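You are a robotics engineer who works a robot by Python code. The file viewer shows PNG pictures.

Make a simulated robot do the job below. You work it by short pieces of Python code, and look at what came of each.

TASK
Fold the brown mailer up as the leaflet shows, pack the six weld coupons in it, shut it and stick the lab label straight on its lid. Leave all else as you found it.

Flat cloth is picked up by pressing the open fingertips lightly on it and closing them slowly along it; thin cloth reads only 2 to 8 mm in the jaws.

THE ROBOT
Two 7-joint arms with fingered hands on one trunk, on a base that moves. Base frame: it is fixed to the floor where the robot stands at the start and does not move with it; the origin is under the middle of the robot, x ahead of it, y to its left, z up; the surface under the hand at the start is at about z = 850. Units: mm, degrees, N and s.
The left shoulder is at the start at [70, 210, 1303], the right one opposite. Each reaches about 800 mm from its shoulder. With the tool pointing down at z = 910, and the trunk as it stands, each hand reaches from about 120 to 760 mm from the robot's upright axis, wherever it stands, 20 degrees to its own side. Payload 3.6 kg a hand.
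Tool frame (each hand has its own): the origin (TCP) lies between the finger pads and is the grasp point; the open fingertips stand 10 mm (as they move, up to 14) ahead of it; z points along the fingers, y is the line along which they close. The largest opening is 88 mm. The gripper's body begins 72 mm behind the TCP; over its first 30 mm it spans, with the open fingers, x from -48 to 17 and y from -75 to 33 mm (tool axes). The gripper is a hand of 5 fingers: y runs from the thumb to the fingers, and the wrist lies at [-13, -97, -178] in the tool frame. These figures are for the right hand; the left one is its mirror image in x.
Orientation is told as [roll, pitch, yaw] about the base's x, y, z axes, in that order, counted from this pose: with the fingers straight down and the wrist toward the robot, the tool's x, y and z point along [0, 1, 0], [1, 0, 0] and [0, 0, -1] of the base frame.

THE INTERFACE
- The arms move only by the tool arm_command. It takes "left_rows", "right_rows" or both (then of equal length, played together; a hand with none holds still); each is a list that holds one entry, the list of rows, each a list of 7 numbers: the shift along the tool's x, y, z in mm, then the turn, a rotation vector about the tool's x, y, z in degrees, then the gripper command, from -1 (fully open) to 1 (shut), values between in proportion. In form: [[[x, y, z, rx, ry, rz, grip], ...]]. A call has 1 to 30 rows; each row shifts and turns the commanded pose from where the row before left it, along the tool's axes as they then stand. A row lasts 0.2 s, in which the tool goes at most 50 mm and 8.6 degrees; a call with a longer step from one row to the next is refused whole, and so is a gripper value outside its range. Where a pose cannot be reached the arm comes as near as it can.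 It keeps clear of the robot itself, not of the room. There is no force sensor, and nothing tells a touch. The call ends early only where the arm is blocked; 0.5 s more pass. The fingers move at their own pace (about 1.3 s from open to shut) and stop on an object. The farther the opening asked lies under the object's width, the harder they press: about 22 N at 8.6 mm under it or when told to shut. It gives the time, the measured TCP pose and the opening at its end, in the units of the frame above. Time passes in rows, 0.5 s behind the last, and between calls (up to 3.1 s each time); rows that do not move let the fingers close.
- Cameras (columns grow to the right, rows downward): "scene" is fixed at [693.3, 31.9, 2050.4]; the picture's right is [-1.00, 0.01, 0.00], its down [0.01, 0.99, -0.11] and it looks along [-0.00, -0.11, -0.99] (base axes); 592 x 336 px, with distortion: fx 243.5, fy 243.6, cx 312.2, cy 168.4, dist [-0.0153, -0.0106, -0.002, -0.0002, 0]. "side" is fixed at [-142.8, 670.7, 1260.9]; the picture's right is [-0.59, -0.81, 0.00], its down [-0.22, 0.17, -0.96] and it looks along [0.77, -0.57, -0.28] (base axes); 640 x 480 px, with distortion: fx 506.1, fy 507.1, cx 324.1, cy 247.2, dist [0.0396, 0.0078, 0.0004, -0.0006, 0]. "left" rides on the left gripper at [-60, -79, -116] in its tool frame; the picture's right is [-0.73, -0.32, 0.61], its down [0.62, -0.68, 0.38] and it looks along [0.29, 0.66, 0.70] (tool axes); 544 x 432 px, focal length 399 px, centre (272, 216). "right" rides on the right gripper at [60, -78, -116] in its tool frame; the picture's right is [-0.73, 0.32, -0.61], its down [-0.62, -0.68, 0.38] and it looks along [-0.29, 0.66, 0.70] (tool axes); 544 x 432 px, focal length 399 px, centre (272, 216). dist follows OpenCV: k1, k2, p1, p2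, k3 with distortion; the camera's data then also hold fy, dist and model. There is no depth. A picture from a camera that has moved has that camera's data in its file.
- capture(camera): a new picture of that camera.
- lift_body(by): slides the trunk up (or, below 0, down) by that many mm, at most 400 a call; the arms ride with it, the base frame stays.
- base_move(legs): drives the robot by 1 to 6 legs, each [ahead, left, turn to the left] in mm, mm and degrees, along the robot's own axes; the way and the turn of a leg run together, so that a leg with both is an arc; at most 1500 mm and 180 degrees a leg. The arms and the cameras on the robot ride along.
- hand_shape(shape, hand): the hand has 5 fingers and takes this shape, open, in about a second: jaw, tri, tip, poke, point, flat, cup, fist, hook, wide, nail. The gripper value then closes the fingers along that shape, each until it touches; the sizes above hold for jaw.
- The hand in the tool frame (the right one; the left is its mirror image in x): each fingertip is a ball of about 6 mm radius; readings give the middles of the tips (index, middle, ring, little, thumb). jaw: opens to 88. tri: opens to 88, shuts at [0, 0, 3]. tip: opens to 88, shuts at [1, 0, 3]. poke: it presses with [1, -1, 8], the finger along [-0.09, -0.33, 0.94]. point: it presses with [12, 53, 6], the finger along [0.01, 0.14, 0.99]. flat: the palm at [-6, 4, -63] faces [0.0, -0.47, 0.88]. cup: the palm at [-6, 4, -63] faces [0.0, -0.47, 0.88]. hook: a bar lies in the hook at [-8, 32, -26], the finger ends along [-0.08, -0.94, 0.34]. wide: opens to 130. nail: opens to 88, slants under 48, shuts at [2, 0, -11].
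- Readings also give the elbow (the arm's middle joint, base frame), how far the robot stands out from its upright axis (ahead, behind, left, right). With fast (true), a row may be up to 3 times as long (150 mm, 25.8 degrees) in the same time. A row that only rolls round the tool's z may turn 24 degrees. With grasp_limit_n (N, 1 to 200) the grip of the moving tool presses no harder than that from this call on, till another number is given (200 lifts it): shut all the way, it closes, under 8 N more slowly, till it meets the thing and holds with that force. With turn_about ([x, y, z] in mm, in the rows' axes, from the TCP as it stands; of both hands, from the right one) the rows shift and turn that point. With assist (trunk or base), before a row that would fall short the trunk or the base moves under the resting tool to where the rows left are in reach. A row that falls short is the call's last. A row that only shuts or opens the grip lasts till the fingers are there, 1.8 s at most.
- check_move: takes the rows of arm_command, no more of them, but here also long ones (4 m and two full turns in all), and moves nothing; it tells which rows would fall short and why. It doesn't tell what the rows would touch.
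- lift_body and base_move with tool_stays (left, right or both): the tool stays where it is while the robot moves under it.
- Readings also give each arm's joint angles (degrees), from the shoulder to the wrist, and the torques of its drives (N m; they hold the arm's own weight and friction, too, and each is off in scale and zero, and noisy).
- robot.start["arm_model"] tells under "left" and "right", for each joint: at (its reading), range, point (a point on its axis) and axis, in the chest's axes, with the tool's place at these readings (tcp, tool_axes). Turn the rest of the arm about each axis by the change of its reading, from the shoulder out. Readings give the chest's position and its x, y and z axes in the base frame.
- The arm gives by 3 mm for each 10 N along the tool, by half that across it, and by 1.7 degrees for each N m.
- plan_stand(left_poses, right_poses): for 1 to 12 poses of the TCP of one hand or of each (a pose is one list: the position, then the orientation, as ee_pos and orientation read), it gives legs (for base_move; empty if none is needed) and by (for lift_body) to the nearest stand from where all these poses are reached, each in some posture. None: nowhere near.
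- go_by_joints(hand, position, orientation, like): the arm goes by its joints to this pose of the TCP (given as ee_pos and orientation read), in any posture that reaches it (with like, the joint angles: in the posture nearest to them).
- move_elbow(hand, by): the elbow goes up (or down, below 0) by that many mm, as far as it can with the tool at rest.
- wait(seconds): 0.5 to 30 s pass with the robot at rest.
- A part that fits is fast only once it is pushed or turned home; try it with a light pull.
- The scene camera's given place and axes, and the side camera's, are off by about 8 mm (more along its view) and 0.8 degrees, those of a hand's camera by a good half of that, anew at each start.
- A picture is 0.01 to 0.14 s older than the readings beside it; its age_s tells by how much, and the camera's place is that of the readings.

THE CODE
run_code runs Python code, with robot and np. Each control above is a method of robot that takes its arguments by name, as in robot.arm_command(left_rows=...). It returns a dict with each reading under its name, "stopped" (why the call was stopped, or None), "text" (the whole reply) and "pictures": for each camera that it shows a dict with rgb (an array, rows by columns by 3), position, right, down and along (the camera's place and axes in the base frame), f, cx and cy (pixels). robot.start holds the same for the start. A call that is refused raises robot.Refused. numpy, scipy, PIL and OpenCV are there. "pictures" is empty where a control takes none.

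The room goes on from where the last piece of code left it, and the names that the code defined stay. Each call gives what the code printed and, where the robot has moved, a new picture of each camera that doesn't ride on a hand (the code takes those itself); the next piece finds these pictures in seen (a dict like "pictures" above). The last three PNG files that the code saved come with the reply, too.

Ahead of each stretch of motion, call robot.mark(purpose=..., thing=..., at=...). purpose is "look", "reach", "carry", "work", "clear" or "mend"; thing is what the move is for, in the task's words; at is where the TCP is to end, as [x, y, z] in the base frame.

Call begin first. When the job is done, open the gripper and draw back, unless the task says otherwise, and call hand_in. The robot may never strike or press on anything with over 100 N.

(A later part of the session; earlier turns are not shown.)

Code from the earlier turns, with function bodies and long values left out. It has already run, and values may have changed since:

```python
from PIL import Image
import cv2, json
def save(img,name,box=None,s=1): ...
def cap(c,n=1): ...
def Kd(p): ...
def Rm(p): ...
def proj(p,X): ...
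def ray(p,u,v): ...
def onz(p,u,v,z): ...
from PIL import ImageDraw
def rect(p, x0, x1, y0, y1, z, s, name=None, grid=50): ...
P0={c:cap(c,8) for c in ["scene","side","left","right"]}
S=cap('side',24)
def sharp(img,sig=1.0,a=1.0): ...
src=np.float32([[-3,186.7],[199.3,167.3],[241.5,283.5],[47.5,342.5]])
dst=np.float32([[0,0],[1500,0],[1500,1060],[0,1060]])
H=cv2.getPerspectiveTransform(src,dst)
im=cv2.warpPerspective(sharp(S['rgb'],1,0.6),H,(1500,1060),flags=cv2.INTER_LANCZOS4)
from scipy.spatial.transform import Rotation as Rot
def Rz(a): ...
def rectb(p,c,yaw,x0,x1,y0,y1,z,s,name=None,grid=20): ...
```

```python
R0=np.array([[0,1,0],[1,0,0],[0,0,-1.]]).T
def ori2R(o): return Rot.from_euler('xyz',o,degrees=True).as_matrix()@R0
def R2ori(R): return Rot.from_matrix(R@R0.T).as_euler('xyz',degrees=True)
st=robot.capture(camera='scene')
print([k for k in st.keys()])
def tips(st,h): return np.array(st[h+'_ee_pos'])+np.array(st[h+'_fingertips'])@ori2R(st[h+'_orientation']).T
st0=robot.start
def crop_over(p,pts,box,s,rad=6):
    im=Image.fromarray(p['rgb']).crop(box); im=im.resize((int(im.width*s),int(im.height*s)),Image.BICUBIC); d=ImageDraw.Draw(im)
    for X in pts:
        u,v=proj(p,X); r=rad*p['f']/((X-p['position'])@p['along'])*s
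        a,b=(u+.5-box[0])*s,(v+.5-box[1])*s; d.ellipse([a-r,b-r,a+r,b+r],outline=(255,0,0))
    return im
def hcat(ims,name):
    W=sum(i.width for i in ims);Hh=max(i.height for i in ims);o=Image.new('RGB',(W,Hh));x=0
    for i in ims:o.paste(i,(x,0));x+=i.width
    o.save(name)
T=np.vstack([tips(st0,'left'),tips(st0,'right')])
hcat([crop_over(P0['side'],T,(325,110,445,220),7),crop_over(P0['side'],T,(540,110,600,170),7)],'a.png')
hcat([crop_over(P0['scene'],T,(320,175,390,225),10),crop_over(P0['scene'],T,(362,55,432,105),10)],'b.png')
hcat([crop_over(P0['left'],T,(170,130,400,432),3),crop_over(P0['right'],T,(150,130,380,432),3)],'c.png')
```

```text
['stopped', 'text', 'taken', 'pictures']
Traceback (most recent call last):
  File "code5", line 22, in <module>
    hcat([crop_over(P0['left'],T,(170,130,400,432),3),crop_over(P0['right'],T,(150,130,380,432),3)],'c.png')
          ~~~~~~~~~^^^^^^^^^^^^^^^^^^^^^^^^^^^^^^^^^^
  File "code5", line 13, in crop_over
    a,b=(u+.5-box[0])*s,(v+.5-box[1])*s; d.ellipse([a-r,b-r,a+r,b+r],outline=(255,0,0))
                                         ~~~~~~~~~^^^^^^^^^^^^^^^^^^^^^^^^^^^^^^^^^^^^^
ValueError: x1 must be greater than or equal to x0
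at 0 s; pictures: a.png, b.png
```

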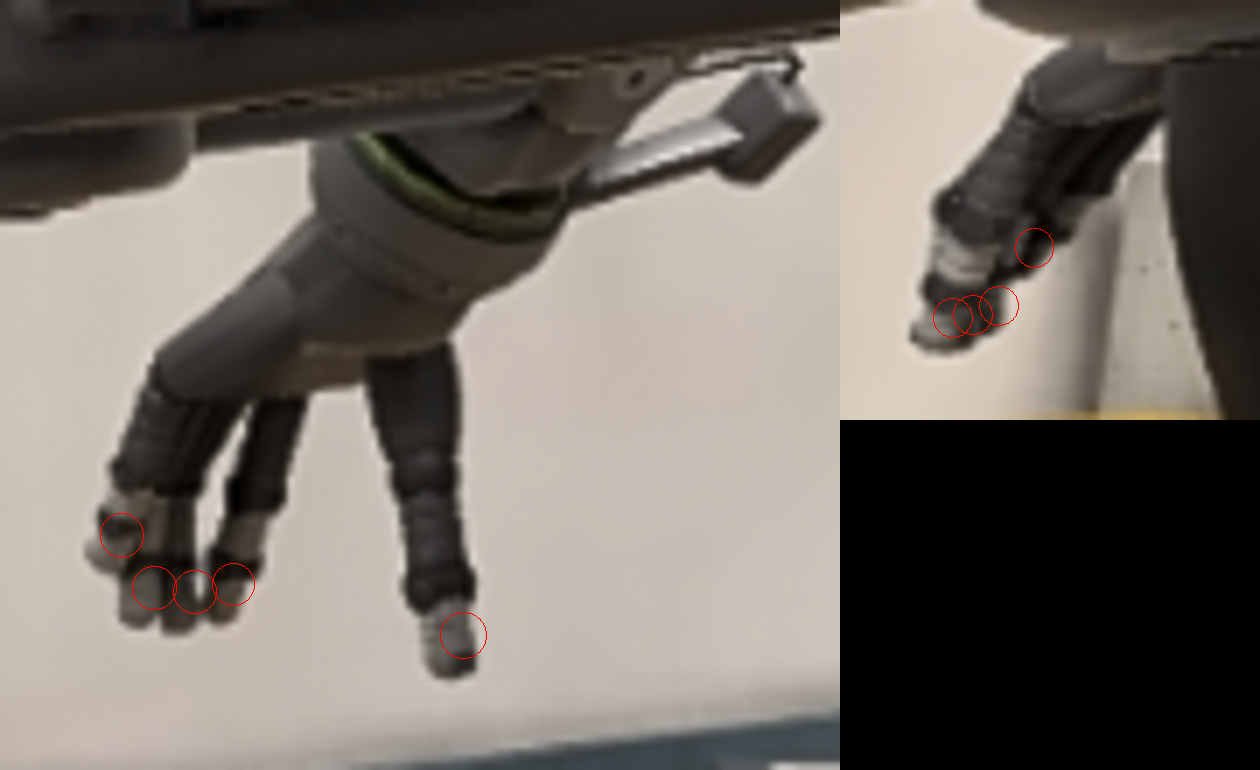

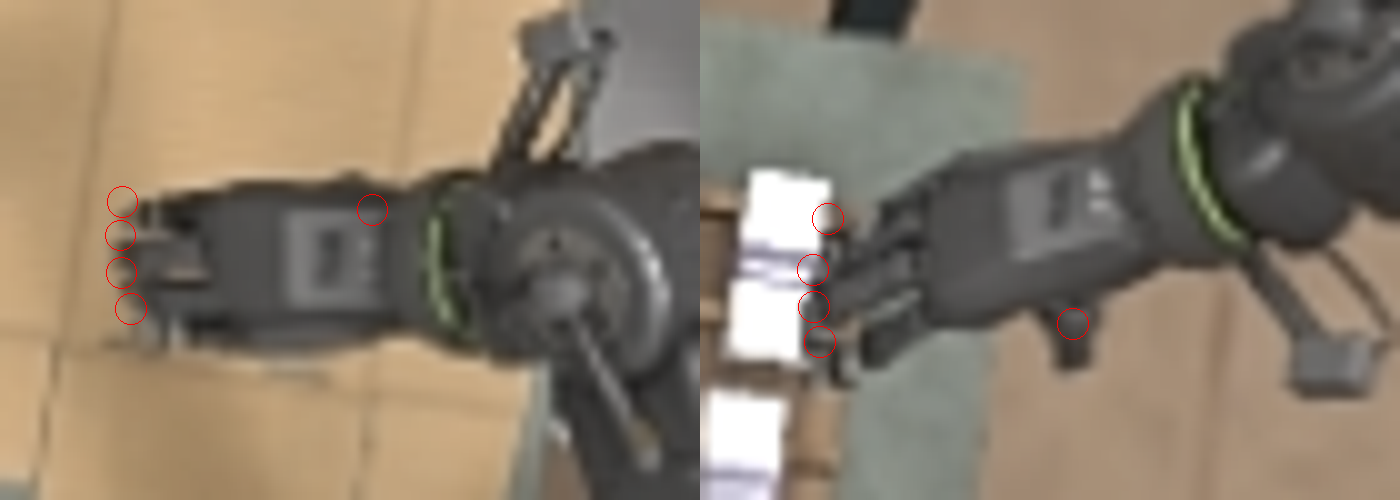

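```python
hcat([crop_over(P0['left'],tips(st0,'left'),(170,130,400,432),3),crop_over(P0['right'],tips(st0,'right'),(150,130,380,432),3)],'c.png')
print(st['text'],st['taken'])
```

```text
taken
at 0 s; pictures: c.png
```

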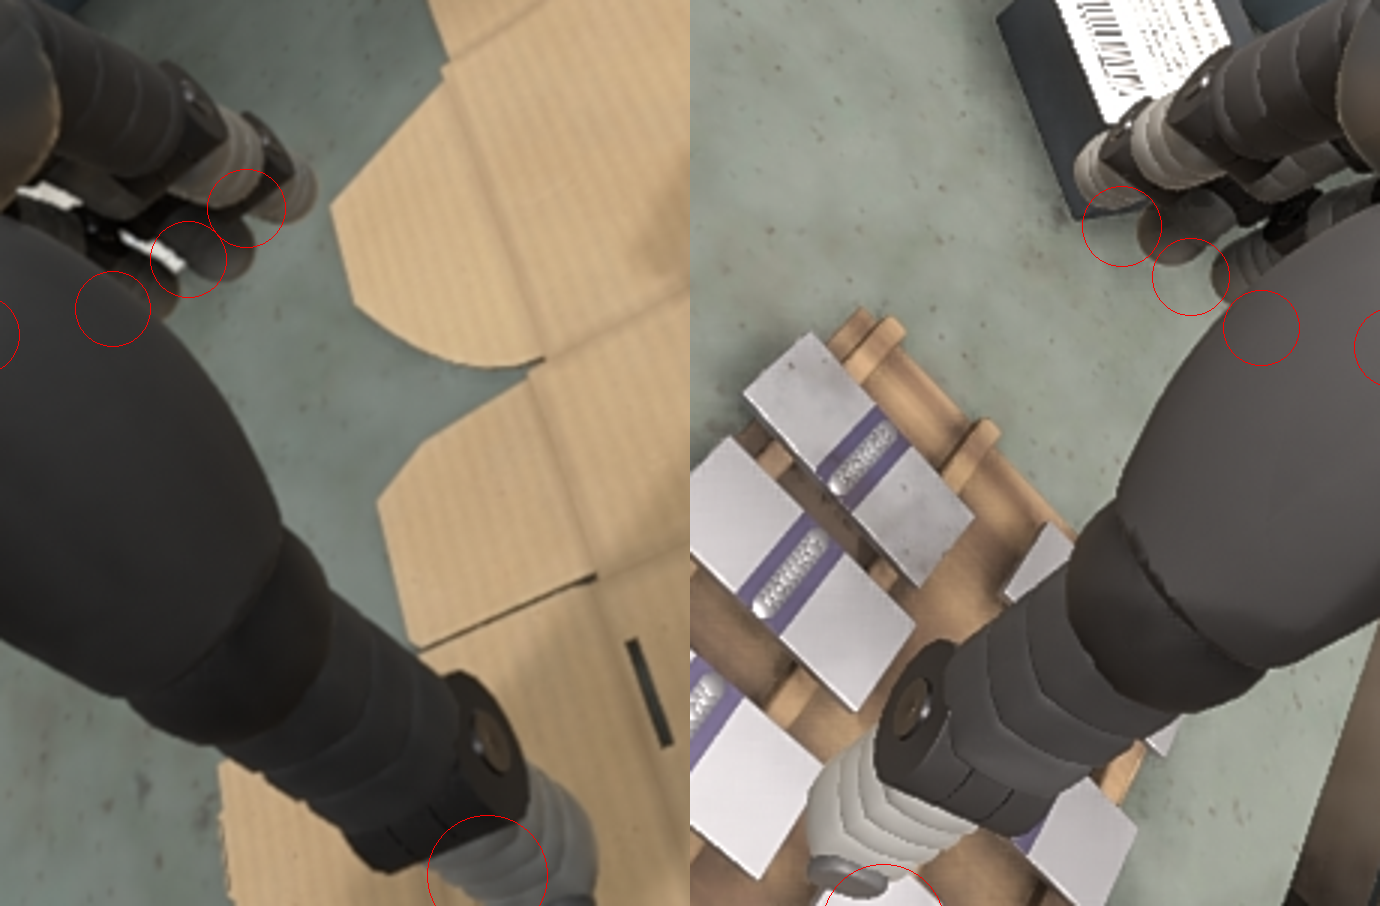

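```python
from scipy.optimize import least_squares
def rb2px(p,c,yaw,x1,y1,z,s,a,b):
    W=Rz(yaw)@np.array([x1-b/s,y1-a/s,0])+np.array([c[0],c[1],z]); return proj(p,W)
shape0=dict(xl=298,yl=106,xw1=268,xw2=215,yw=175,xw0=153,xe1=146,ye1=162,xe2=134,ye=187,xs=40,ys=111,xi=68,yi=277,b=76,yo=196,xh=151,yh=114)
def bpt(n,S):
    nm,sx,sy=n
    d={'A':('xl','yl'),'W1':('xw1','yw'),'W2':('xw2','yw'),'W0':('xw0','yl'),'E1':('xe1','ye1'),'E2':('xe2','ye'),'S':('xs','ys'),'I':('xi','yi'),'O':('b','yo'),'H':('xh','yh')}[nm]
    return np.array([sx*S[d[0]],sy*S[d[1]],0.])
OB=[] # (cam, pic, name, uv, sigma)
def addb(cam,args,lst,sig):
    for n,a,b in lst: OB.append((cam,P0[cam],n,rb2px(P0[cam],*args,a,b),sig))
addb('left',((540,-22),-9.5,380,280,852,3),[(('A',1,1),533,242),(('A',1,-1),1172,248),(('W1',1,1),330,331),(('W2',1,1),326,486),(('W0',1,1),525,675),(('E1',1,1),360,696),(('E2',1,1),288,733),(('H',1,1),500,684),(('S',1,1),505,1020),(('I',1,1),13,923)],0.6)
addb('right',((535,-5),-9.5,340,-20,852,3),[(('A',1,-1),263,48),(('W1',1,-1),470,146),(('W2',1,-1),470,309),(('W0',1,-1),262,495),(('E1',1,-1),428,523),(('E2',1,-1),501,563),(('H',1,-1),287,507),(('O',1,-1),530,742),(('I',1,-1),776,766)],0.6)
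addb('side',((535,-5),-9.5,160,300,852,2.5),[(('S',1,1),469,308),(('S',-1,1),467,505),(('S',1,-1),1023,311),(('S',-1,-1),1022,508),(('I',1,1),56,226),(('I',-1,1),52,571),(('I',1,-1),1446,235),(('I',-1,-1),1438,590),(('E2',1,1),285,72),(('E2',-1,1),279,737),(('E2',-1,-1),1212,742),(('E2',1,-1),1220,72)],0.6)
addb('scene',((0,0),0,1000,450,850,1.3),[(('I',1,1),253,456),(('I',-1,1),220,633),(('I',1,-1),957,578),(('I',-1,-1),927,755),(('W1',1,1),428,222),(('W1',1,-1),873,300),(('E2',1,-1),857,474),(('E2',-1,1),322,737),(('S',1,-1),741,580),(('S',-1,-1),724,684)],0.5)
OT=[] # (cam,pic,X,uv,sigma)
def addt(cam,p,X,box,s,a,b,sig): OT.append((cam,p,np.array(X),np.array([a/s+box[0]-.5,b/s+box[1]-.5]),sig))
TL,TR=tips(st0,'left'),tips(st0,'right')
for i,a,b,sg in [(0,281,188,2.5),(1,218,245,2.5),(2,145,288,3),(4,545,862,6)]: addt('left',P0['left'],TL[i],(170,130),3,a,b,sg)
for i,a,b,sg in [(0,1110,172,2.5),(1,1173,228,2.5),(2,1247,272,3),(4,862,838,6)]: addt('right',P0['right'],TR[i],(150,130),3,a-690,b,sg)
for i,a,b in [(3,105,550),(2,140,605),(1,180,611),(0,222,603),(4,450,655)]: addt('side',P0['side'],TL[i],(325,110),7,a,b,.6)
addt('side',P0['side'],TR[0],(540,110),7,932-840,331,.7)
addt('scene',P0['scene'],TL[1],(320,175),10,135,252,1)
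addt('scene',P0['scene'],TR[0],(362,55),10,128,368,.8); addt('scene',P0['scene'],TR[4],(362,55),10,372,354,.6)
CAMS=['scene','side','left','right']
CAL={c:np.zeros(6) for c in CAMS}
def fixp(p,e):
    R=Rm(p); q=dict(p); q['position']=np.array(p['position'])+R.T@e[:3]
    R2=Rot.from_rotvec(np.radians(e[3:])).as_matrix()@R; q['right'],q['down'],q['along']=R2; return q
keys=list(shape0)
def unpack(x):
    return {c:x[6*i:6*i+6] for i,c in enumerate(CAMS)},x[24:28],dict(zip(keys,x[28:28+len(keys)]))
def res(x):
    cal,bp,S=unpack(x); r=[]
    for c,p,n,uv,sg in OB:
        X=Rz(bp[3])@bpt(n,S)+bp[:3]; r+=list((proj(fixp(p,cal[c]),X)-uv)/sg)
    for c,p,X,uv,sg in OT: r+=list((proj(fixp(p,cal[c]),X)-uv)/sg)
    for c in CAMS:
        k=1 if c in('scene','side') else .55
        r+=list(cal[c]/(k*np.array([6,6,10,.6,.6,.6])))
    r.append((bp[2]-852)/4)
    return np.array(r)
x0=np.r_[np.zeros(24),535,-5,852,-9.5,[shape0[k] for k in keys]]
sol=least_squares(res,x0); CAL,BP,SH=unpack(sol.x)
np.set_printoptions(precision=1,suppress=True,linewidth=160)
print(CAL,BP,{k:round(v,1) for k,v in SH.items()},sol.cost,len(sol.fun)); print(sol.fun)
print(np.sqrt(np.diag(np.linalg.inv(sol.jac.T@sol.jac)))[24:28])
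```

```text
{'scene': array([ -2.8,  -1.1, -11. ,  -0.5,   0.2,  -0.4]), 'side': array([ 3.6, -1.5,  2.5, -0.2, -0. , -0.3]), 'left': array([-3.9,  2.6,  0.8, -0. ,  0.4, -0.1]), 'right': array([ 2.7,  6.2, -3.9,  0.6,  0.3,  0.4])} [540.3 -13.9 852.3 -10.3] {'xl': np.float64(302.2), 'yl': np.float64(107.3), 'xw1': np.float64(271.5), 'xw2': np.float64(219.0), 'yw': np.float64(175.3), 'xw0': np.float64(156.5), 'xe1': np.float64(148.5), 'ye1': np.float64(162.5), 'xe2': np.float64(135.7), 'ye': np.float64(186.7), 'xs': np.float64(40.3), 'ys': np.float64(111.7), 'xi': np.float64(70.6), 'yi': np.float64(278.5), 'b': np.float64(77.3), 'yo': np.float64(196.7), 'xh': np.float64(153.1), 'yh': np.float64(115.7)} 17.772347601487468 141
[-0.1  0.   0.2  0.  -0.3 -0.   0.1  0.  -0.2 -0.3  0.2 -0.1 -0.1  0.  -0.1  0.1  0.3 -0.1 -0.4  0.   0.3  0.3 -0.   0.3 -0.1 -0.4 -0.5 -0.3  0.   0.2  0.
  0.3  0.  -0.3 -0.  -0.  -0.   0.5 -0.4 -0.3 -0.1 -0.3  0.1 -0.2  0.4 -0.1  0.4  0.3  0.8  0.3 -0.5  0.6 -0.7 -0.5 -0.1 -0.1 -0.1 -0.3  0.   0.4 -0.8  0.8
 -0.6  0.5  0.3  0.1  0.1 -0.7  0.8 -0.3 -0.1 -0.1  0.1 -0.   0.3 -0.2  0.1 -0.1 -0.1 -0.1 -0.6  0.2 -0.1  0.5  0.5 -0.2  0.1  0.7 -0.4 -0.4  0.   0.2  0.7
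 -0.4 -0.   0.4  0.2 -0.7  0.4  0.8 -0.1  0.3  0.1 -0.3 -0.7 -0.1 -0.3 -0.6  1.6 -0.5  0.1  0.3 -0.6  0.6  0.1 -0.2 -0.5 -0.2 -1.1 -0.8  0.3 -0.6  0.6 -0.3
  0.2 -0.4 -0.  -0.5 -1.2  0.8  0.1 -0.1  1.4 -0.2  0.8  1.9 -0.7  2.   1.   1.1  0.1]
[1.  1.  1.1 0.1]
at 0 s; pictures: none, as the robot has not moved
```

```python
AM=robot.start['arm_model']
def _rod(a,t):
    K=np.array([[0,-a[2],a[1]],[a[2],0,-a[0]],[-a[1],a[0],0]]); return np.eye(3)+np.sin(t)*K+(1-np.cos(t))*K@K
for h in AM:
    m=AM[h]; m['ax']=np.array(m['axis'])/np.linalg.norm(m['axis'],axis=1)[:,None]; m['pt']=np.array(m['point']); m['rg']=np.array(m['range'])
    u,s,v=np.linalg.svd(np.array(m['tool_axes']).T); m['Rt']=u@v
def fk(h,q,full=False):
    m=AM[h]; R=np.eye(3); t=np.zeros(3); pts=[]; axs=[]
    for i in range(7):
        pts.append(R@m['pt'][i]+t); axs.append(R@m['ax'][i])
        Ri=_rod(m['ax'][i],np.radians(q[i]-m['at'][i])); ti=m['pt'][i]-Ri@m['pt'][i]
        t=R@ti+t; R=R@Ri
    p=R@np.array(m['tcp'])+t
    return (p,R@m['Rt'],np.array(pts),np.array(axs)) if full else (p,R@m['Rt'])
def ik(h,p,R,q0,ch,w=0.02):
    cp,cR=ch; pl=cR.T@(p-cp); Rl=cR.T@R; rg=AM[h]['rg']; mid=rg.mean(1); hw=(rg[:,1]-rg[:,0])/2
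    def f(q):
        a,B=fk(h,q); return np.r_[a-pl,200*Rot.from_matrix(B@Rl.T).as_rotvec(),w*(q-q0),3*((q-mid)/hw)**4]
    s=least_squares(f,np.clip(q0,rg[:,0]+.1,rg[:,1]-.1),bounds=(rg[:,0],rg[:,1]),max_nfev=60)
    return s.x,np.linalg.norm(s.fun[:6]),np.min(np.minimum(s.x-rg[:,0],rg[:,1]-s.x))
BOX=dict(c=np.array([BP[0],BP[1],850.5]),yaw=BP[3])
def bw(X): return Rz(BOX['yaw'])@np.array(X,float)+BOX['c']
def wb(X): return (np.array(X,float)-BOX['c'])@Rz(BOX['yaw'])
def bR(yaw=0,pitch=0,roll=0): return ori2R([roll,pitch,yaw+BOX['yaw']])
def chest_for(d,z,dy=0): 
    c=bw([-d,dy,0]); return np.array([c[0],c[1],z]),Rz(BOX['yaw'])
keyp={'wing':([245,-175,5],70,-15),'ear':([120,-187,5],90,-15),'front':([-150,-40,5],0,-15),'front30':([-150,-40,5],20,-15),'side':([0,-280,5],90,-15),'side60':([-40,-280,5],60,-15),'top':([0,-120,130],90,0),'in':([0,-70,35],90,0),'hold':([0,-20,5],0,0),'hold90':([0,-20,5],90,0),'behind':([100,-100,60],90,-30)}
q0=np.array([40,50,-60,100,40,-30,60.])
for d,z in [(540,1300),(540,1200),(450,1300),(450,1200),(400,1250)]:
    print(d,z)
    for k,(X,yw,pt) in keyp.items():
        q,e,mg=ik('right',bw(X),bR(yw,pt),q0,chest_for(d,z)); el=fk('right',q,True)[2][3]
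        print('  ',k,q.round(),round(e,1),round(mg),el.round())
```

```text
540 1300
   wing [ 65.  11. -98.  11. -21.  40.  75.] 114.9 9 [ 344. -239. -131.]
   ear [ 64.  15. -99.  11. -25.  64.  64.] 60.5 9 [ 338. -259. -137.]
   front [ -9.  13. -43. 112. -36. -61.  54.] 0.0 20 [  44. -260. -303.]
   front30 [ 10.  33. -62. 114. -19. -55.  59.] 0.0 26 [ 127. -356. -263.]
   side [  60.   27. -104.   14.  -19.   81.   55.] 5.0 0 [ 312. -322. -148.]
   side60 [ 55.  57. -96.  72. -20.  32.  75.] 0.0 49 [ 221. -452. -110.]
   top [ 65.  37. -76.  76. 104. -63. -62.] 0.1 18 [ 308. -372. -101.]
   in [ 54.  24. -71.  62.  95. -59. -68.] 0.1 22 [ 309. -310. -161.]
   hold [ 52.  18. -87.  80.  18. -64.  79.] 0.0 17 [ 307. -277. -181.]
   hold90 [ 52.  14. -68.  53.  90. -58. -69.] 0.1 23 [ 312. -259. -179.]
   behind [ 65.  11. -98.  11. -12.  72.  64.] 37.8 9 [ 342. -238. -134.]
540 1200
   wing [ 70.  12. -68.  11. 124. -50. -93.] 86.2 9 [ 359. -245.  -92.]
   ear [  73.   16. -105.   11.  -22.   75.   70.] 33.4 6 [ 355. -265.  -94.]
   front [-15.  -1. -34. 129. -34. -70.  27.] 0.1 11 [  12. -187. -302.]
   front30 [  9.  32. -53. 131.  -8. -70.  45.] 0.1 11 [ 129. -350. -266.]
   side [  75.   46. -106.   51.  -24.   70.   70.] 0.1 11 [ 290. -410.  -68.]
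   side60 [ 21.  57. -30.  89. 104. -52. -62.] 0.0 29 [ 156. -458. -158.]
   top [ 80.  41. -82.  83. 112. -67. -55.] 0.1 14 [ 315. -388.  -39.]
   in [ 66.  31. -77.  76. 100. -62. -56.] 0.1 19 [ 323. -345. -104.]
   hold [  78.   21. -106.   95.   37.  -68.   92.] 0.1 13 [ 355. -294.  -68.]
   hold90 [ 63.  23. -76.  71.  95. -60. -54.] 0.1 21 [ 331. -304. -127.]
   behind [  70.   12.  -72.   13.  140.  -81. -104.] 11.7 0 [ 358. -246.  -93.]
450 1300
   wing [ 63.  13. -97.  11. -21.  50.  74.] 52.2 9 [ 337. -250. -141.]
   ear [  61.   17. -102.   13.  -22.   74.   62.] 4.7 7 [ 328. -274. -150.]
   front [-23.  16. -46. 120. -49. -60.  58.] 0.0 21 [ -34. -271. -284.]
   front30 [ -8.  34. -59. 123. -33. -56.  58.] 0.0 21 [  44. -361. -267.]
   side [ 58.  54. -98.  64. -29.  59.  62.] 0.0 22 [ 237. -440. -112.]
   side60 [ -5.  51. -16.  92. 102. -47. -76.] 0.1 34 [  78. -444. -199.]
   top [ 59.  50. -75. 102.  95. -58. -48.] 0.0 23 [ 259. -425. -107.]
   in [ 48.  37. -74.  90.  86. -52. -51.] 0.0 29 [ 267. -373. -167.]
   hold [  56.   23. -102.  100.   15.  -74.   97.] 0.1 7 [ 308. -304. -166.]
   hold90 [ 47.  28. -76.  83.  81. -50. -49.] 0.0 31 [ 278. -330. -189.]
   behind [ 63.  28. -97.  45. -15.  62.  66.] 0.1 19 [ 318. -328. -132.]
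450 1200
   wing [ 68.  14. -62.  12. 119. -63. -94.] 23.0 10 [ 355. -257.  -98.]
   ear [  75.   36. -104.   51.  -26.   63.   77.] 0.1 18 [ 320. -368.  -75.]
   front [-32.   4. -42. 138. -46. -65.  33.] 0.1 6 [ -75. -210. -273.]
   front30 [-20.  23. -44. 142. -23. -66.  30.] 0.1 2 [ -11. -312. -279.]
   side [ 67.  65. -96.  82. -36.  60.  78.] 0.0 21 [ 209. -475.  -62.]
   side60 [ -9.  62.  -7. 108. 102. -48. -60.] 0.1 33 [  71. -478. -149.]
   top [ 75.  53. -79. 108. 105. -63. -41.] 0.0 18 [ 269. -437.  -47.]
   in [ 61.  43. -78. 102.  91. -57. -40.] 0.0 24 [ 284. -397. -110.]
   hold [  88.   19. -121.  114.   36.  -73.  114.] 0.1 8 [ 364. -288.  -24.]
   hold90 [ 59.  34. -79.  97.  85. -54. -36.] 0.0 27 [ 301. -359. -133.]
   behind [ 73.  39. -97.  66. -19.  56.  79.] 0.0 25 [ 312. -379.  -76.]
400 1250
   wing [ 66.  16. -98.  13. -22.  61.  78.] 3.1 11 [ 342. -266. -125.]
   ear [  68.   43. -101.   63.  -30.   55.   76.] 0.0 26 [ 292. -396.  -97.]
   front [-35.  15. -48. 132. -56. -62.  53.] 0.1 12 [ -88. -267. -259.]
   front30 [-22.  33. -55. 136. -38. -60.  50.] 0.1 8 [ -16. -357. -257.]
   side [ 55.  68. -92.  87. -37.  54.  72.] 0.0 27 [ 182. -484.  -79.]
   side60 [ 38.  83. -84. 109. -27.  19.  76.] 0.0 35 [ 111. -510.  -51.]
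   top [ 63.  57. -76. 118.  95. -58. -37.] 0.0 23 [ 239. -452.  -79.]
   in [ 52.  46. -79. 109.  81. -51. -36.] 0.0 30 [ 256. -409. -138.]
   hold [  81.   17. -126.  116.   27.  -78.  122.] 0.2 3 [ 361. -275.  -63.]
   hold90 [ 51.  37. -82. 103.  75. -49. -32.] 0.0 32 [ 276. -369. -160.]
   behind [ 66.  44. -96.  76. -21.  49.  75.] 0.0 32 [ 286. -401. -100.]
at 0 s; pictures: none, as the robot has not moved
```

```python
from scipy.spatial.transform import Slerp
ST=robot.start; CMD={}; GR={'left':-1.,'right':-1.}
def meas(h): return np.array(ST[h+'_ee_pos'],float),ori2R(ST[h+'_orientation'])
def sync(h=None):
    for k in ([h] if h else ['left','right']): CMD[k]=meas(k)
def chest(): 
    u,s,v=np.linalg.svd(np.array(ST['chest axes']).T); return np.array(ST['chest position']),u@v
def rep():
    for h in ['left','right']:
        p,R=meas(h); o=R2ori(Rz(-BOX['yaw'])@R)
        e=p-CMD[h][0]; er=np.degrees(Rot.from_matrix(R@CMD[h][1].T).as_rotvec())
        print(h,'box',wb(p),'ori',o,'open',ST[h+'_opening'],'err',e@Rz(BOX['yaw']),er@Rz(BOX['yaw']),'q',np.round(ST[h+'_joint angles']))
    print('t',ST['t'],'stopped',ST['stopped'])
def upd(r):
    global ST; ST=r; return r
def cc(c,n=1):
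    p=cap(c,n); q=fixp(p,CAL[c]); q['raw']=p; q['cam']=c; return q
robot.mark(purpose='reach',thing='brown mailer',at=[660,-20,1087])
upd(robot.base_move(legs=[[102,55,-10.2]]))
upd(robot.hand_shape(shape='nail',hand='right'))
sync(); rep(); print(ST['text'])
p=cc('right'); save(p['rgb'],'c.png',None,2)
```

```text
left box [130.1  13.9 237.3] ori [ 0.1  0.1 -0.1] open 87.7 err [0. 0. 0.] [0. 0. 0.] q [ 82.  26. -86.  99.  47. -81.  76.]
right box [ -37.  -402.1  298.6] ori [ 0.1  0.2 -0.2] open 85.9 err [0. 0. 0.] [0. 0. 0.] q [ -2. 145. -30. 132.  59.  -5.  77.]
t 3.0 stopped None
t: 3.0
left_ee_pos: [670.8, -23.6, 1087.8]
left_orientation: [0.1, 0.1, -10.4]
left_opening: 87.7
left_shape: jaw
left_fingertips: [[-4.8, 49.0, 1.8], [8.4, 50.0, 2.6], [23.0, 50.1, 0.0], [36.4, 48.0, -16.3], [0.1, -49.4, 0.7]]
left_joint angles: [82.1, 25.7, -86.5, 99.2, 47.3, -81.0, 75.7]
left_joint torques: [15.68, 0.58, 6.36, -0.21, -0.46, 0.03, 0.13]
left_elbow: [510.9, 293.5, 1266.3]
right_ee_pos: [431.7, -402.8, 1149.1]
right_orientation: [0.1, 0.2, -10.5]
right_opening: 85.9
right_shape: nail
right_fingertips: [[0.1, 48.1, 1.9], [-7.4, -3.4, -34.6], [-21.5, -6.2, -42.9], [-29.6, -7.9, -47.6], [-0.1, -50.4, 1.3]]
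right_joint angles: [-2.3, 145.1, -29.6, 132.0, 58.9, -4.8, 76.9]
right_joint torques: [5.16, 7.78, 2.61, -2.41, 0.0, 0.17, -0.02]
right_elbow: [137.5, -365.2, 1544.5]
trunk travel left (down, up): [-838.0, 102.0]
robot x, y, heading: [106.4, 47.4, -10.4]
stands out: [632.0, 267.0, 377.0, 472.0]
chest position: [109.1, 44.6, 1303.2]
chest axes: [[0.9835, -0.1811, -0.0026], [0.1811, 0.9835, 0.0009], [0.0024, -0.0013, 1.0]]
at 3 s; pictures: scene, side, c.png
```

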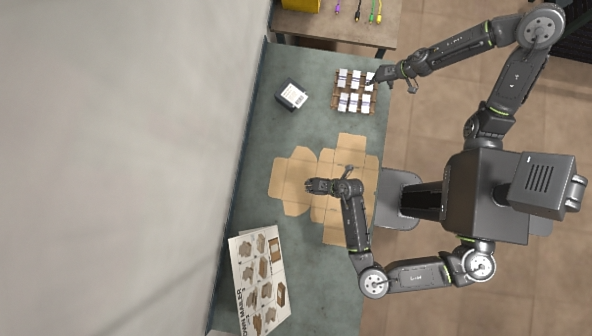

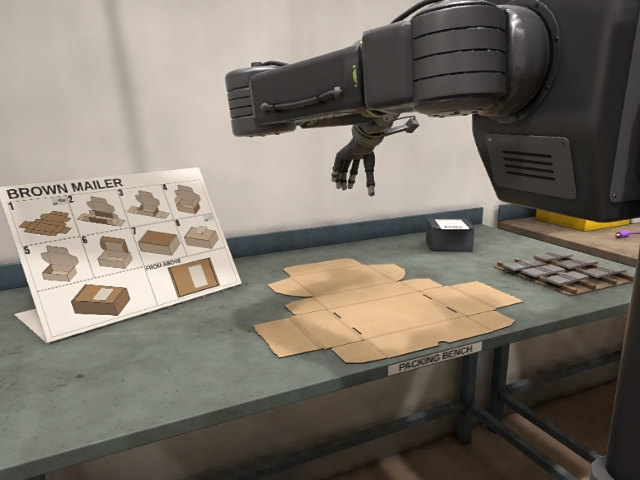

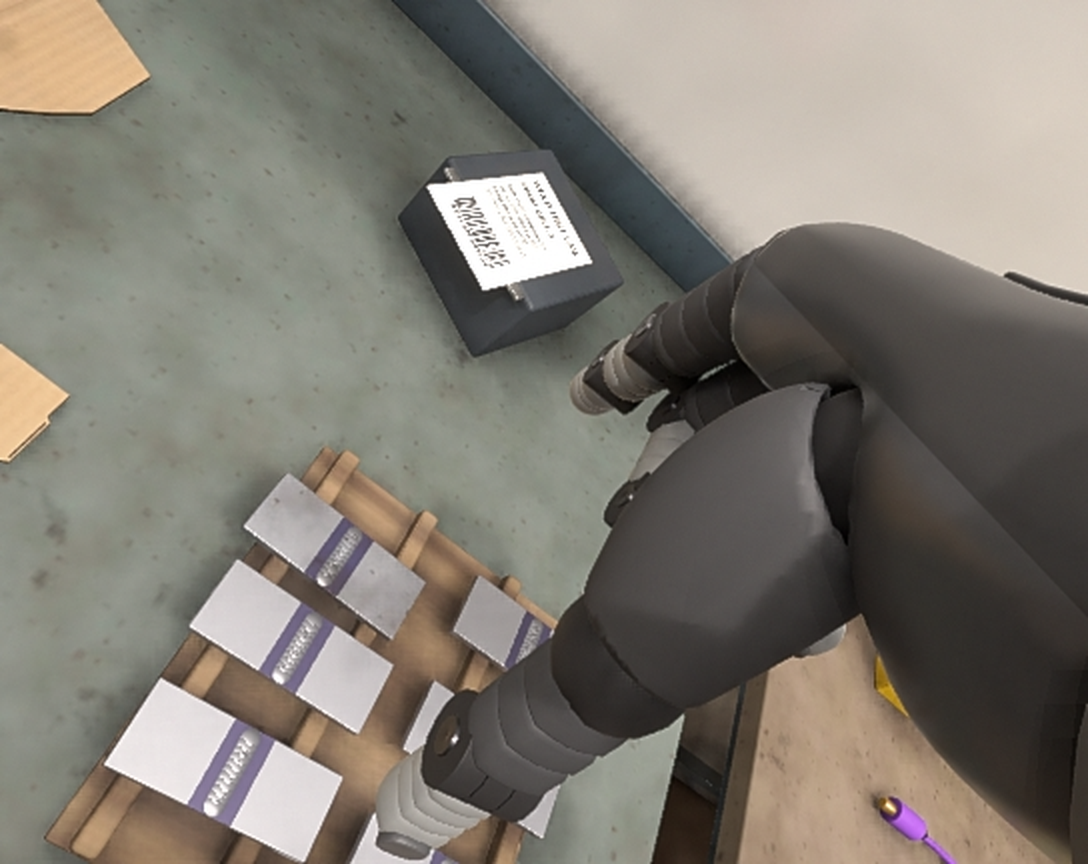

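```python
P1={c:cc(c,6) for c in CAMS}; ST1=ST
def g_of(op): return float(np.clip(1-2*op/88.,-1,1))
def path(h,wps,start=None,g0=None):
    """wps: (pos,R,grip,step mm[,deg]) -> list of poses"""
    p,R=start if start else CMD[h]; g=GR[h] if g0 is None else g0; out=[]
    for w in wps:
        p1=p if w[0] is None else np.array(w[0],float); R1=R if w[1] is None else w[1]; g1=g if w[2] is None else w[2]
        rv=Rot.from_matrix(R1@R.T).as_rotvec(); dg=w[4] if len(w)>4 else 8.
        n=-w[3] if w[3]<0 else int(max(1,np.ceil(max(np.linalg.norm(p1-p)/w[3],np.degrees(np.linalg.norm(rv))/dg)-1e-6)))
        for i in range(1,n+1):
            t=i/n; out.append((p+(p1-p)*t,Rot.from_rotvec(rv*t).as_matrix()@R,g+(g1-g)*t))
        p,R,g=p1,R1,g1
    return out
def curve(h,pts,R1=None,g1=None,step=40,dg=8.,start=None,g0=None,n=None,rspan=(0,1),gspan=(0,1)):
    """Bezier through control points pts (last is the end), orientation and grip blended on the way"""
    p,R=start if start else CMD[h]; g=GR[h] if g0 is None else g0
    R1=R if R1 is None else R1; g1=g if g1 is None else g1
    C=np.array([p]+[np.array(x,float) for x in pts]); ts=np.linspace(0,1,400)[:,None,None]; B=np.repeat(C[None],400,0)
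    while B.shape[1]>1: B=B[:,:-1]*(1-ts)+B[:,1:]*ts
    B=B[:,0]; s=np.r_[0,np.cumsum(np.linalg.norm(np.diff(B,axis=0),axis=1)+1e-9)]
    rv=Rot.from_matrix(R1@R.T).as_rotvec()
    if n is None: n=int(max(1,np.ceil(max(s[-1]/step,np.degrees(np.linalg.norm(rv))/dg/(rspan[1]-rspan[0])))))
    out=[]
    for i in range(1,n+1):
        t=i/n; q=np.array([np.interp(t*s[-1],s,B[:,k]) for k in range(3)])
        tr=np.clip((t-rspan[0])/(rspan[1]-rspan[0]),0,1); tg=np.clip((t-gspan[0])/(gspan[1]-gspan[0]),0,1)
        out.append((q,Rot.from_rotvec(rv*tr).as_matrix()@R,g+(g1-g)*tg))
    return out
def torows(h,ps):
    p,R=CMD[h]; rows=[]
    for p1,R1,g in ps:
        rows.append([float(v) for v in np.r_[R.T@(p1-p),np.degrees(Rot.from_matrix(R.T@R1).as_rotvec()),g]]); p,R=p1,R1
    return rows
def pad(ps,h,n): 
    last=ps[-1] if ps else (CMD[h][0],CMD[h][1],GR[h]); return list(ps)+[last]*(n-len(ps))
def chk(L=None,R=None):
    n=max(len(L or []),len(R or [])); kw={}
    for h,ps in (('left',L),('right',R)):
        if ps:
            ps=pad(ps,h,n)
            if n>30: ps=[ps[int(round(i))] for i in np.linspace(0,n-1,30)]
            kw[h+'_rows']=[torows(h,ps)]
    r=robot.check_move(**kw); print(n,'rows:',r['text']); return r
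def go(L=None,R=None,quiet=False,**kw0):
    n=max(len(L or []),len(R or [])); D={h:pad(ps,h,n) for h,ps in (('left',L),('right',R)) if ps}
    k=int(np.ceil(n/30)); sz=int(np.ceil(n/k))
    for i in range(0,n,sz):
        kw={h+'_rows':[torows(h,ps[i:i+sz])] for h,ps in D.items()}
        upd(robot.arm_command(**kw,**kw0))
        for h,ps in D.items():
            e=ps[i:i+sz][-1]; CMD[h]=(e[0],e[1]); GR[h]=e[2]
        if ST['stopped']:
            print('STOPPED',ST['text']); break
    if not quiet: rep()
    return not ST['stopped']
def sim(h,ps,q=None):
    q=np.array(ST[h+'_joint angles'],float) if q is None else q; ch=chest()
    for i,(p,R,g) in enumerate(ps):
        q1,e,mg=ik(h,p,R,q,ch,w=0.1); 
        if i%3==2 or i==len(ps)-1 or e>1: print(i,q1.round(),round(e,1),'dq',round(np.abs(q1-q).max()))
        q=q1
    return q
Lp=curve('left',[bw([30,60,150]),bw([5,60,40])],bR(-80,0),g_of(60))
Rp=curve('right',[bw([-120,-150,220]),bw([-142,-45,40])],bR(10,0),g_of(30))
n=max(len(Lp),len(Rp))
chk(Lp,Rp); sim('left',Lp); sim('right',Rp)
```

```text
12 rows: right hand would fall short: row 3, 4, 5, 6, 7, 8, 9, 10, 11, 12 (row 3: joint 4 at its end (1 is at the shoulder); short by 37.0 mm and 1.0 degrees; another posture of the arm reaches the last pose; with assist the robot looks for a place from which the rows are in reach)
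left fingertips at the last pose, as now bent (base frame): [[550.0, -4.0, 889.0], [564.0, -5.0, 888.0], [578.0, -6.0, 891.0], [591.0, -4.0, 907.0], [555.0, 95.0, 890.0]]
right fingertips at the last pose, as now bent (base frame): [[440.0, -33.0, 889.0], [389.0, -41.0, 925.0], [386.0, -53.0, 933.0], [384.0, -62.0, 937.0], [342.0, -32.0, 889.0]]
2 [ 83.  37. -98. 110.  48. -59.  62.] 0.0 dq 7
5 [  79.   44. -104.  111.   53.  -40.   35.] 0.1 dq 10
8 [  74.   43. -109.  103.   78.  -27.  -11.] 0.3 dq 19
9 [  69.   42. -106.   98.   89.  -29.  -31.] 0.3 dq 20
2 [ -8. 126. -10. 144.  52. -34.  83.] 15.2 dq 9
3 [-21. 125.   2. 144.  51. -38.  88.] 29.3 dq 13
4 [-36. 129.  15. 144.  47. -43.  96.] 39.2 dq 15
5 [-50. 135.  26. 144.  42. -50. 107.] 43.7 dq 14
6 [-62. 143.  34. 144.  36. -60. 117.] 41.4 dq 12
7 [-66. 147.  34. 144.  30. -60. 123.] 36.9 dq 6
8 [-66. 147.  31. 144.  25. -54. 126.] 51.2 dq 6
9 [-66. 147.  28. 144.  19. -50. 129.] 77.2 dq 5
10 [-66. 147.  26. 144.  15. -47. 131.] 107.8 dq 4
11 [-66. 147.  25. 143.  12. -43. 132.] 140.6 dq 3
at 3 s; pictures: scene, side
```

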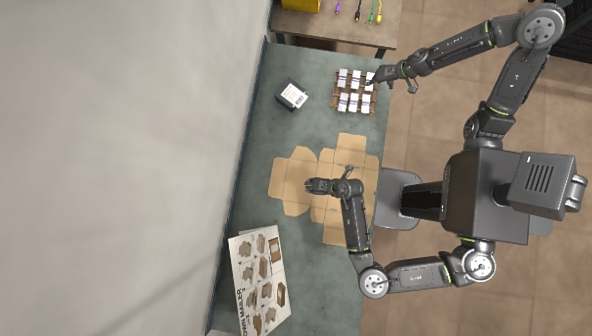

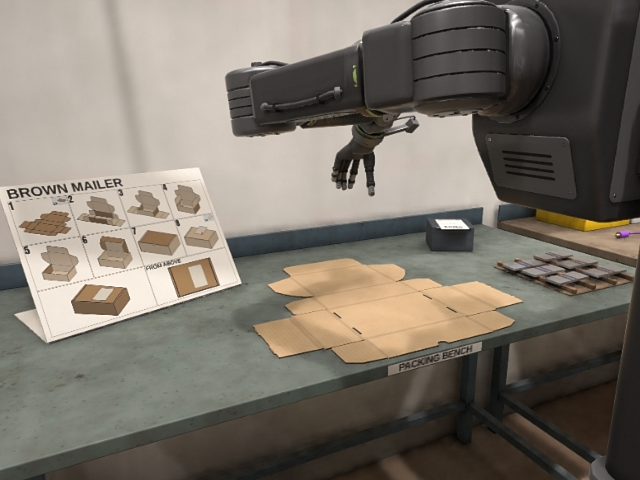

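```python
for c1 in ([20,-330,90],[0,-260,60],[60,-250,150]):
    Rp=curve('right',[bw(c1),bw([-60,-150,70]),bw([-142,-45,40])],bR(20,0),g_of(30))
    chk(None,Rp)
sim('right',Rp)
print(ik('right',bw([-142,-45,40]),bR(20,0),np.array([-10,30,-55,120,-35,-58,58.]),chest()))
```

```text
13 rows: right hand would fall short: row 8, 9, 10, 11, 12, 13 (row 8: joint 1, 2 at its end (1 is at the shoulder); short by 18.0 mm and 1.0 degrees; another posture of the arm reaches the last pose; with assist the robot looks for a place from which the rows are in reach)
right fingertips at the last pose, as now bent (base frame): [[440.0, -24.0, 889.0], [391.0, -41.0, 925.0], [390.0, -54.0, 933.0], [389.0, -63.0, 938.0], [343.0, -41.0, 889.0]]
13 rows: right hand would fall short: row 8, 9, 10, 11, 12, 13 (row 8: joint 1, 2 at its end (1 is at the shoulder); short by 20.0 mm and 1.0 degrees; another posture of the arm reaches the last pose; with assist the robot looks for a place from which the rows are in reach)
right fingertips at the last pose, as now bent (base frame): [[439.0, -24.0, 889.0], [390.0, -41.0, 926.0], [390.0, -54.0, 934.0], [389.0, -63.0, 938.0], [343.0, -41.0, 889.0]]
13 rows: right hand would fall short: row 8, 9, 10, 11, 12, 13 (row 8: joint 1, 2 at its end (1 is at the shoulder); short by 8.0 mm and 0.0 degrees; another posture of the arm reaches the last pose; with assist the robot looks for a place from which the rows are in reach)
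right fingertips at the last pose, as now bent (base frame): [[439.0, -24.0, 889.0], [390.0, -41.0, 926.0], [390.0, -54.0, 934.0], [389.0, -63.0, 938.0], [343.0, -41.0, 889.0]]
2 [-25. 122.  -1. 132.  44. -31.  83.] 0.2 dq 11
5 [-59. 128.  24. 132.  23. -44. 104.] 0.2 dq 9
7 [-66. 147.  21. 133.  10. -48. 129.] 8.4 dq 16
8 [-66. 147.  21. 135.   8. -46. 129.] 34.4 dq 3
9 [-66. 147.  21. 137.   7. -44. 129.] 59.7 dq 2
10 [-66. 147.  22. 139.   7. -42. 128.] 84.6 dq 2
11 [-66. 147.  23. 141.   6. -41. 128.] 109.3 dq 2
12 [-66. 147.  24. 143.   6. -40. 127.] 134.0 dq 2
(array([-22.4,   8.2, -36.5, 129.8, -16.4, -70.9,  14.7]), np.float64(0.09639661917205312), np.float64(10.057935390699242))
at 3 s; pictures: scene, side
```

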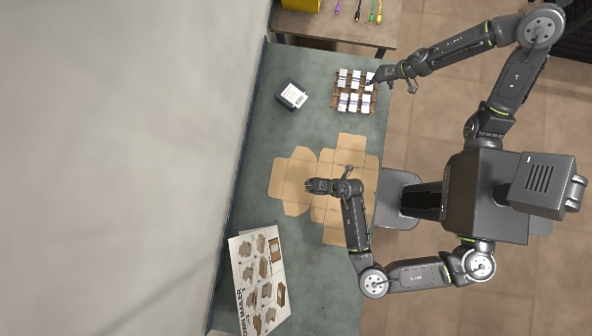

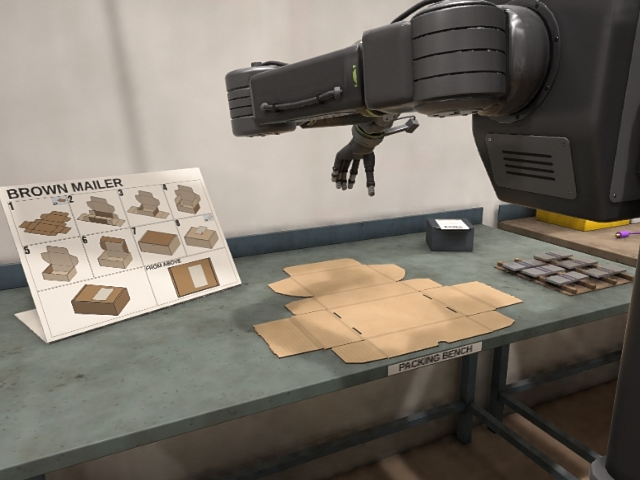

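```python
tp=bw([-135,-60,95]); tR=bR(12,0)
q,e,mg=ik('right',tp,tR,np.array([-10,35,-55,120,-25,-60,40.]),chest(),w=.1); print(q,e,mg)
robot.mark(purpose='reach',thing='front wall of the mailer',at=list(bw([-142,-45,35])))
upd(robot.go_by_joints(hand='right',position=list(tp),orientation=list(R2ori(tR)),like=list(q)))
CMD['right']=(tp,tR); rep()
Lp=curve('left',[bw([30,60,150]),bw([5,60,35])],bR(-80,0),g_of(60))
Rp=curve('right',[bw([-142,-45,35])],bR(8,0),g_of(30),n=len(Lp))
r=chk(Lp,Rp)
```

```text
[-23.9   0.4 -34.3 138.5 -22.6 -81.   11.8] 1.039947564475424 1.4210854715202004e-14
left box [131.   14.9 237.3] ori [-0.   0.1 -0.1] open 87.7 err [0.8 1.  0. ] [-0.1  0.   0. ] q [ 82.  26. -86.  99.  47. -81.  76.]
right box [-134.6  -60.4   94.6] ori [-0.1  0.3 12. ] open 85.9 err [ 0.4 -0.4 -0.4] [-0.2  0.3  0. ] q [-25.  -2. -34. 139. -23. -81.  10.]
t 7.6 stopped None
10 rows: every row is in reach
left fingertips at the last pose, as now bent (base frame): [[550.0, -4.0, 885.0], [564.0, -5.0, 884.0], [578.0, -5.0, 887.0], [591.0, -4.0, 903.0], [555.0, 95.0, 885.0]]
right fingertips at the last pose, as now bent (base frame): [[440.0, -35.0, 884.0], [389.0, -41.0, 925.0], [386.0, -53.0, 932.0], [384.0, -63.0, 937.0], [342.0, -31.0, 885.0]]
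at 8 s; pictures: scene, side
```

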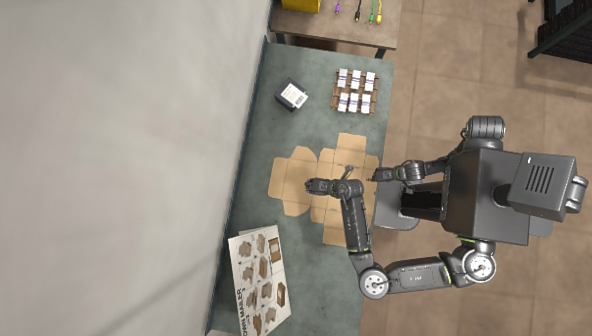

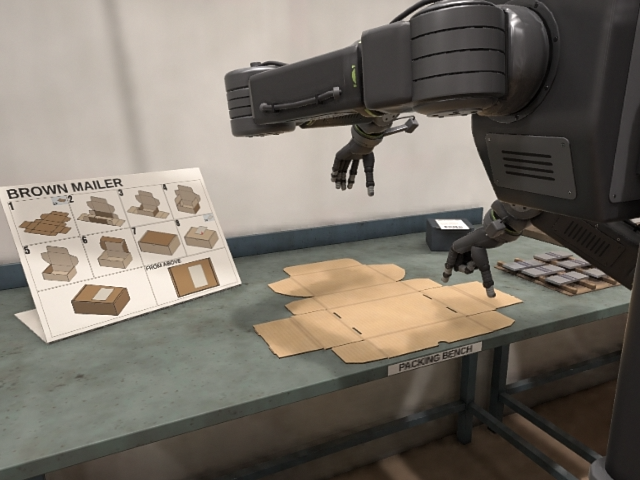

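```python
go(Lp,Rp); print(ST['right_fingertips'],ST['left_fingertips'])
P2={c:cc(c,4) for c in CAMS}; ST2=ST
save(P2['right']['rgb'],'a.png',None,2); save(P2['left']['rgb'],'b.png',None,2)
crop_over(P2['side'],np.vstack([tips(ST,'left'),tips(ST,'right')]),(330,200,560,370),6).save('c.png')
```

```text
left box [ 7.2 60.4 36. ] ori [ -0.1   0.  -79.8] open 61.6 err [2.2 0.4 1. ] [-0.   0.1  0.2] q [  76.   40. -115.   98.   94.  -24.  -31.]
right box [-141.6  -43.7   34.5] ori [-0.2  0.2  7.9] open 30.2 err [ 0.4  1.3 -0.5] [-0.2  0.2 -0.1] q [-28.  -1. -35. 128. -29. -70.  20.]
t 10.9 stopped None
[[1.1, 20.7, -11.3], [-8.4, -3.3, -40.8], [-21.1, -5.9, -45.2], [-29.6, -7.0, -51.5], [1.0, -22.4, -11.2]] [[-5.6, 35.4, 2.6], [9.2, 36.1, 2.6], [23.0, 37.3, -0.5], [35.9, 37.1, -11.3], [0.0, -35.8, 3.0]]
at 11 s; pictures: scene, side, a.png, b.png, c.png
```

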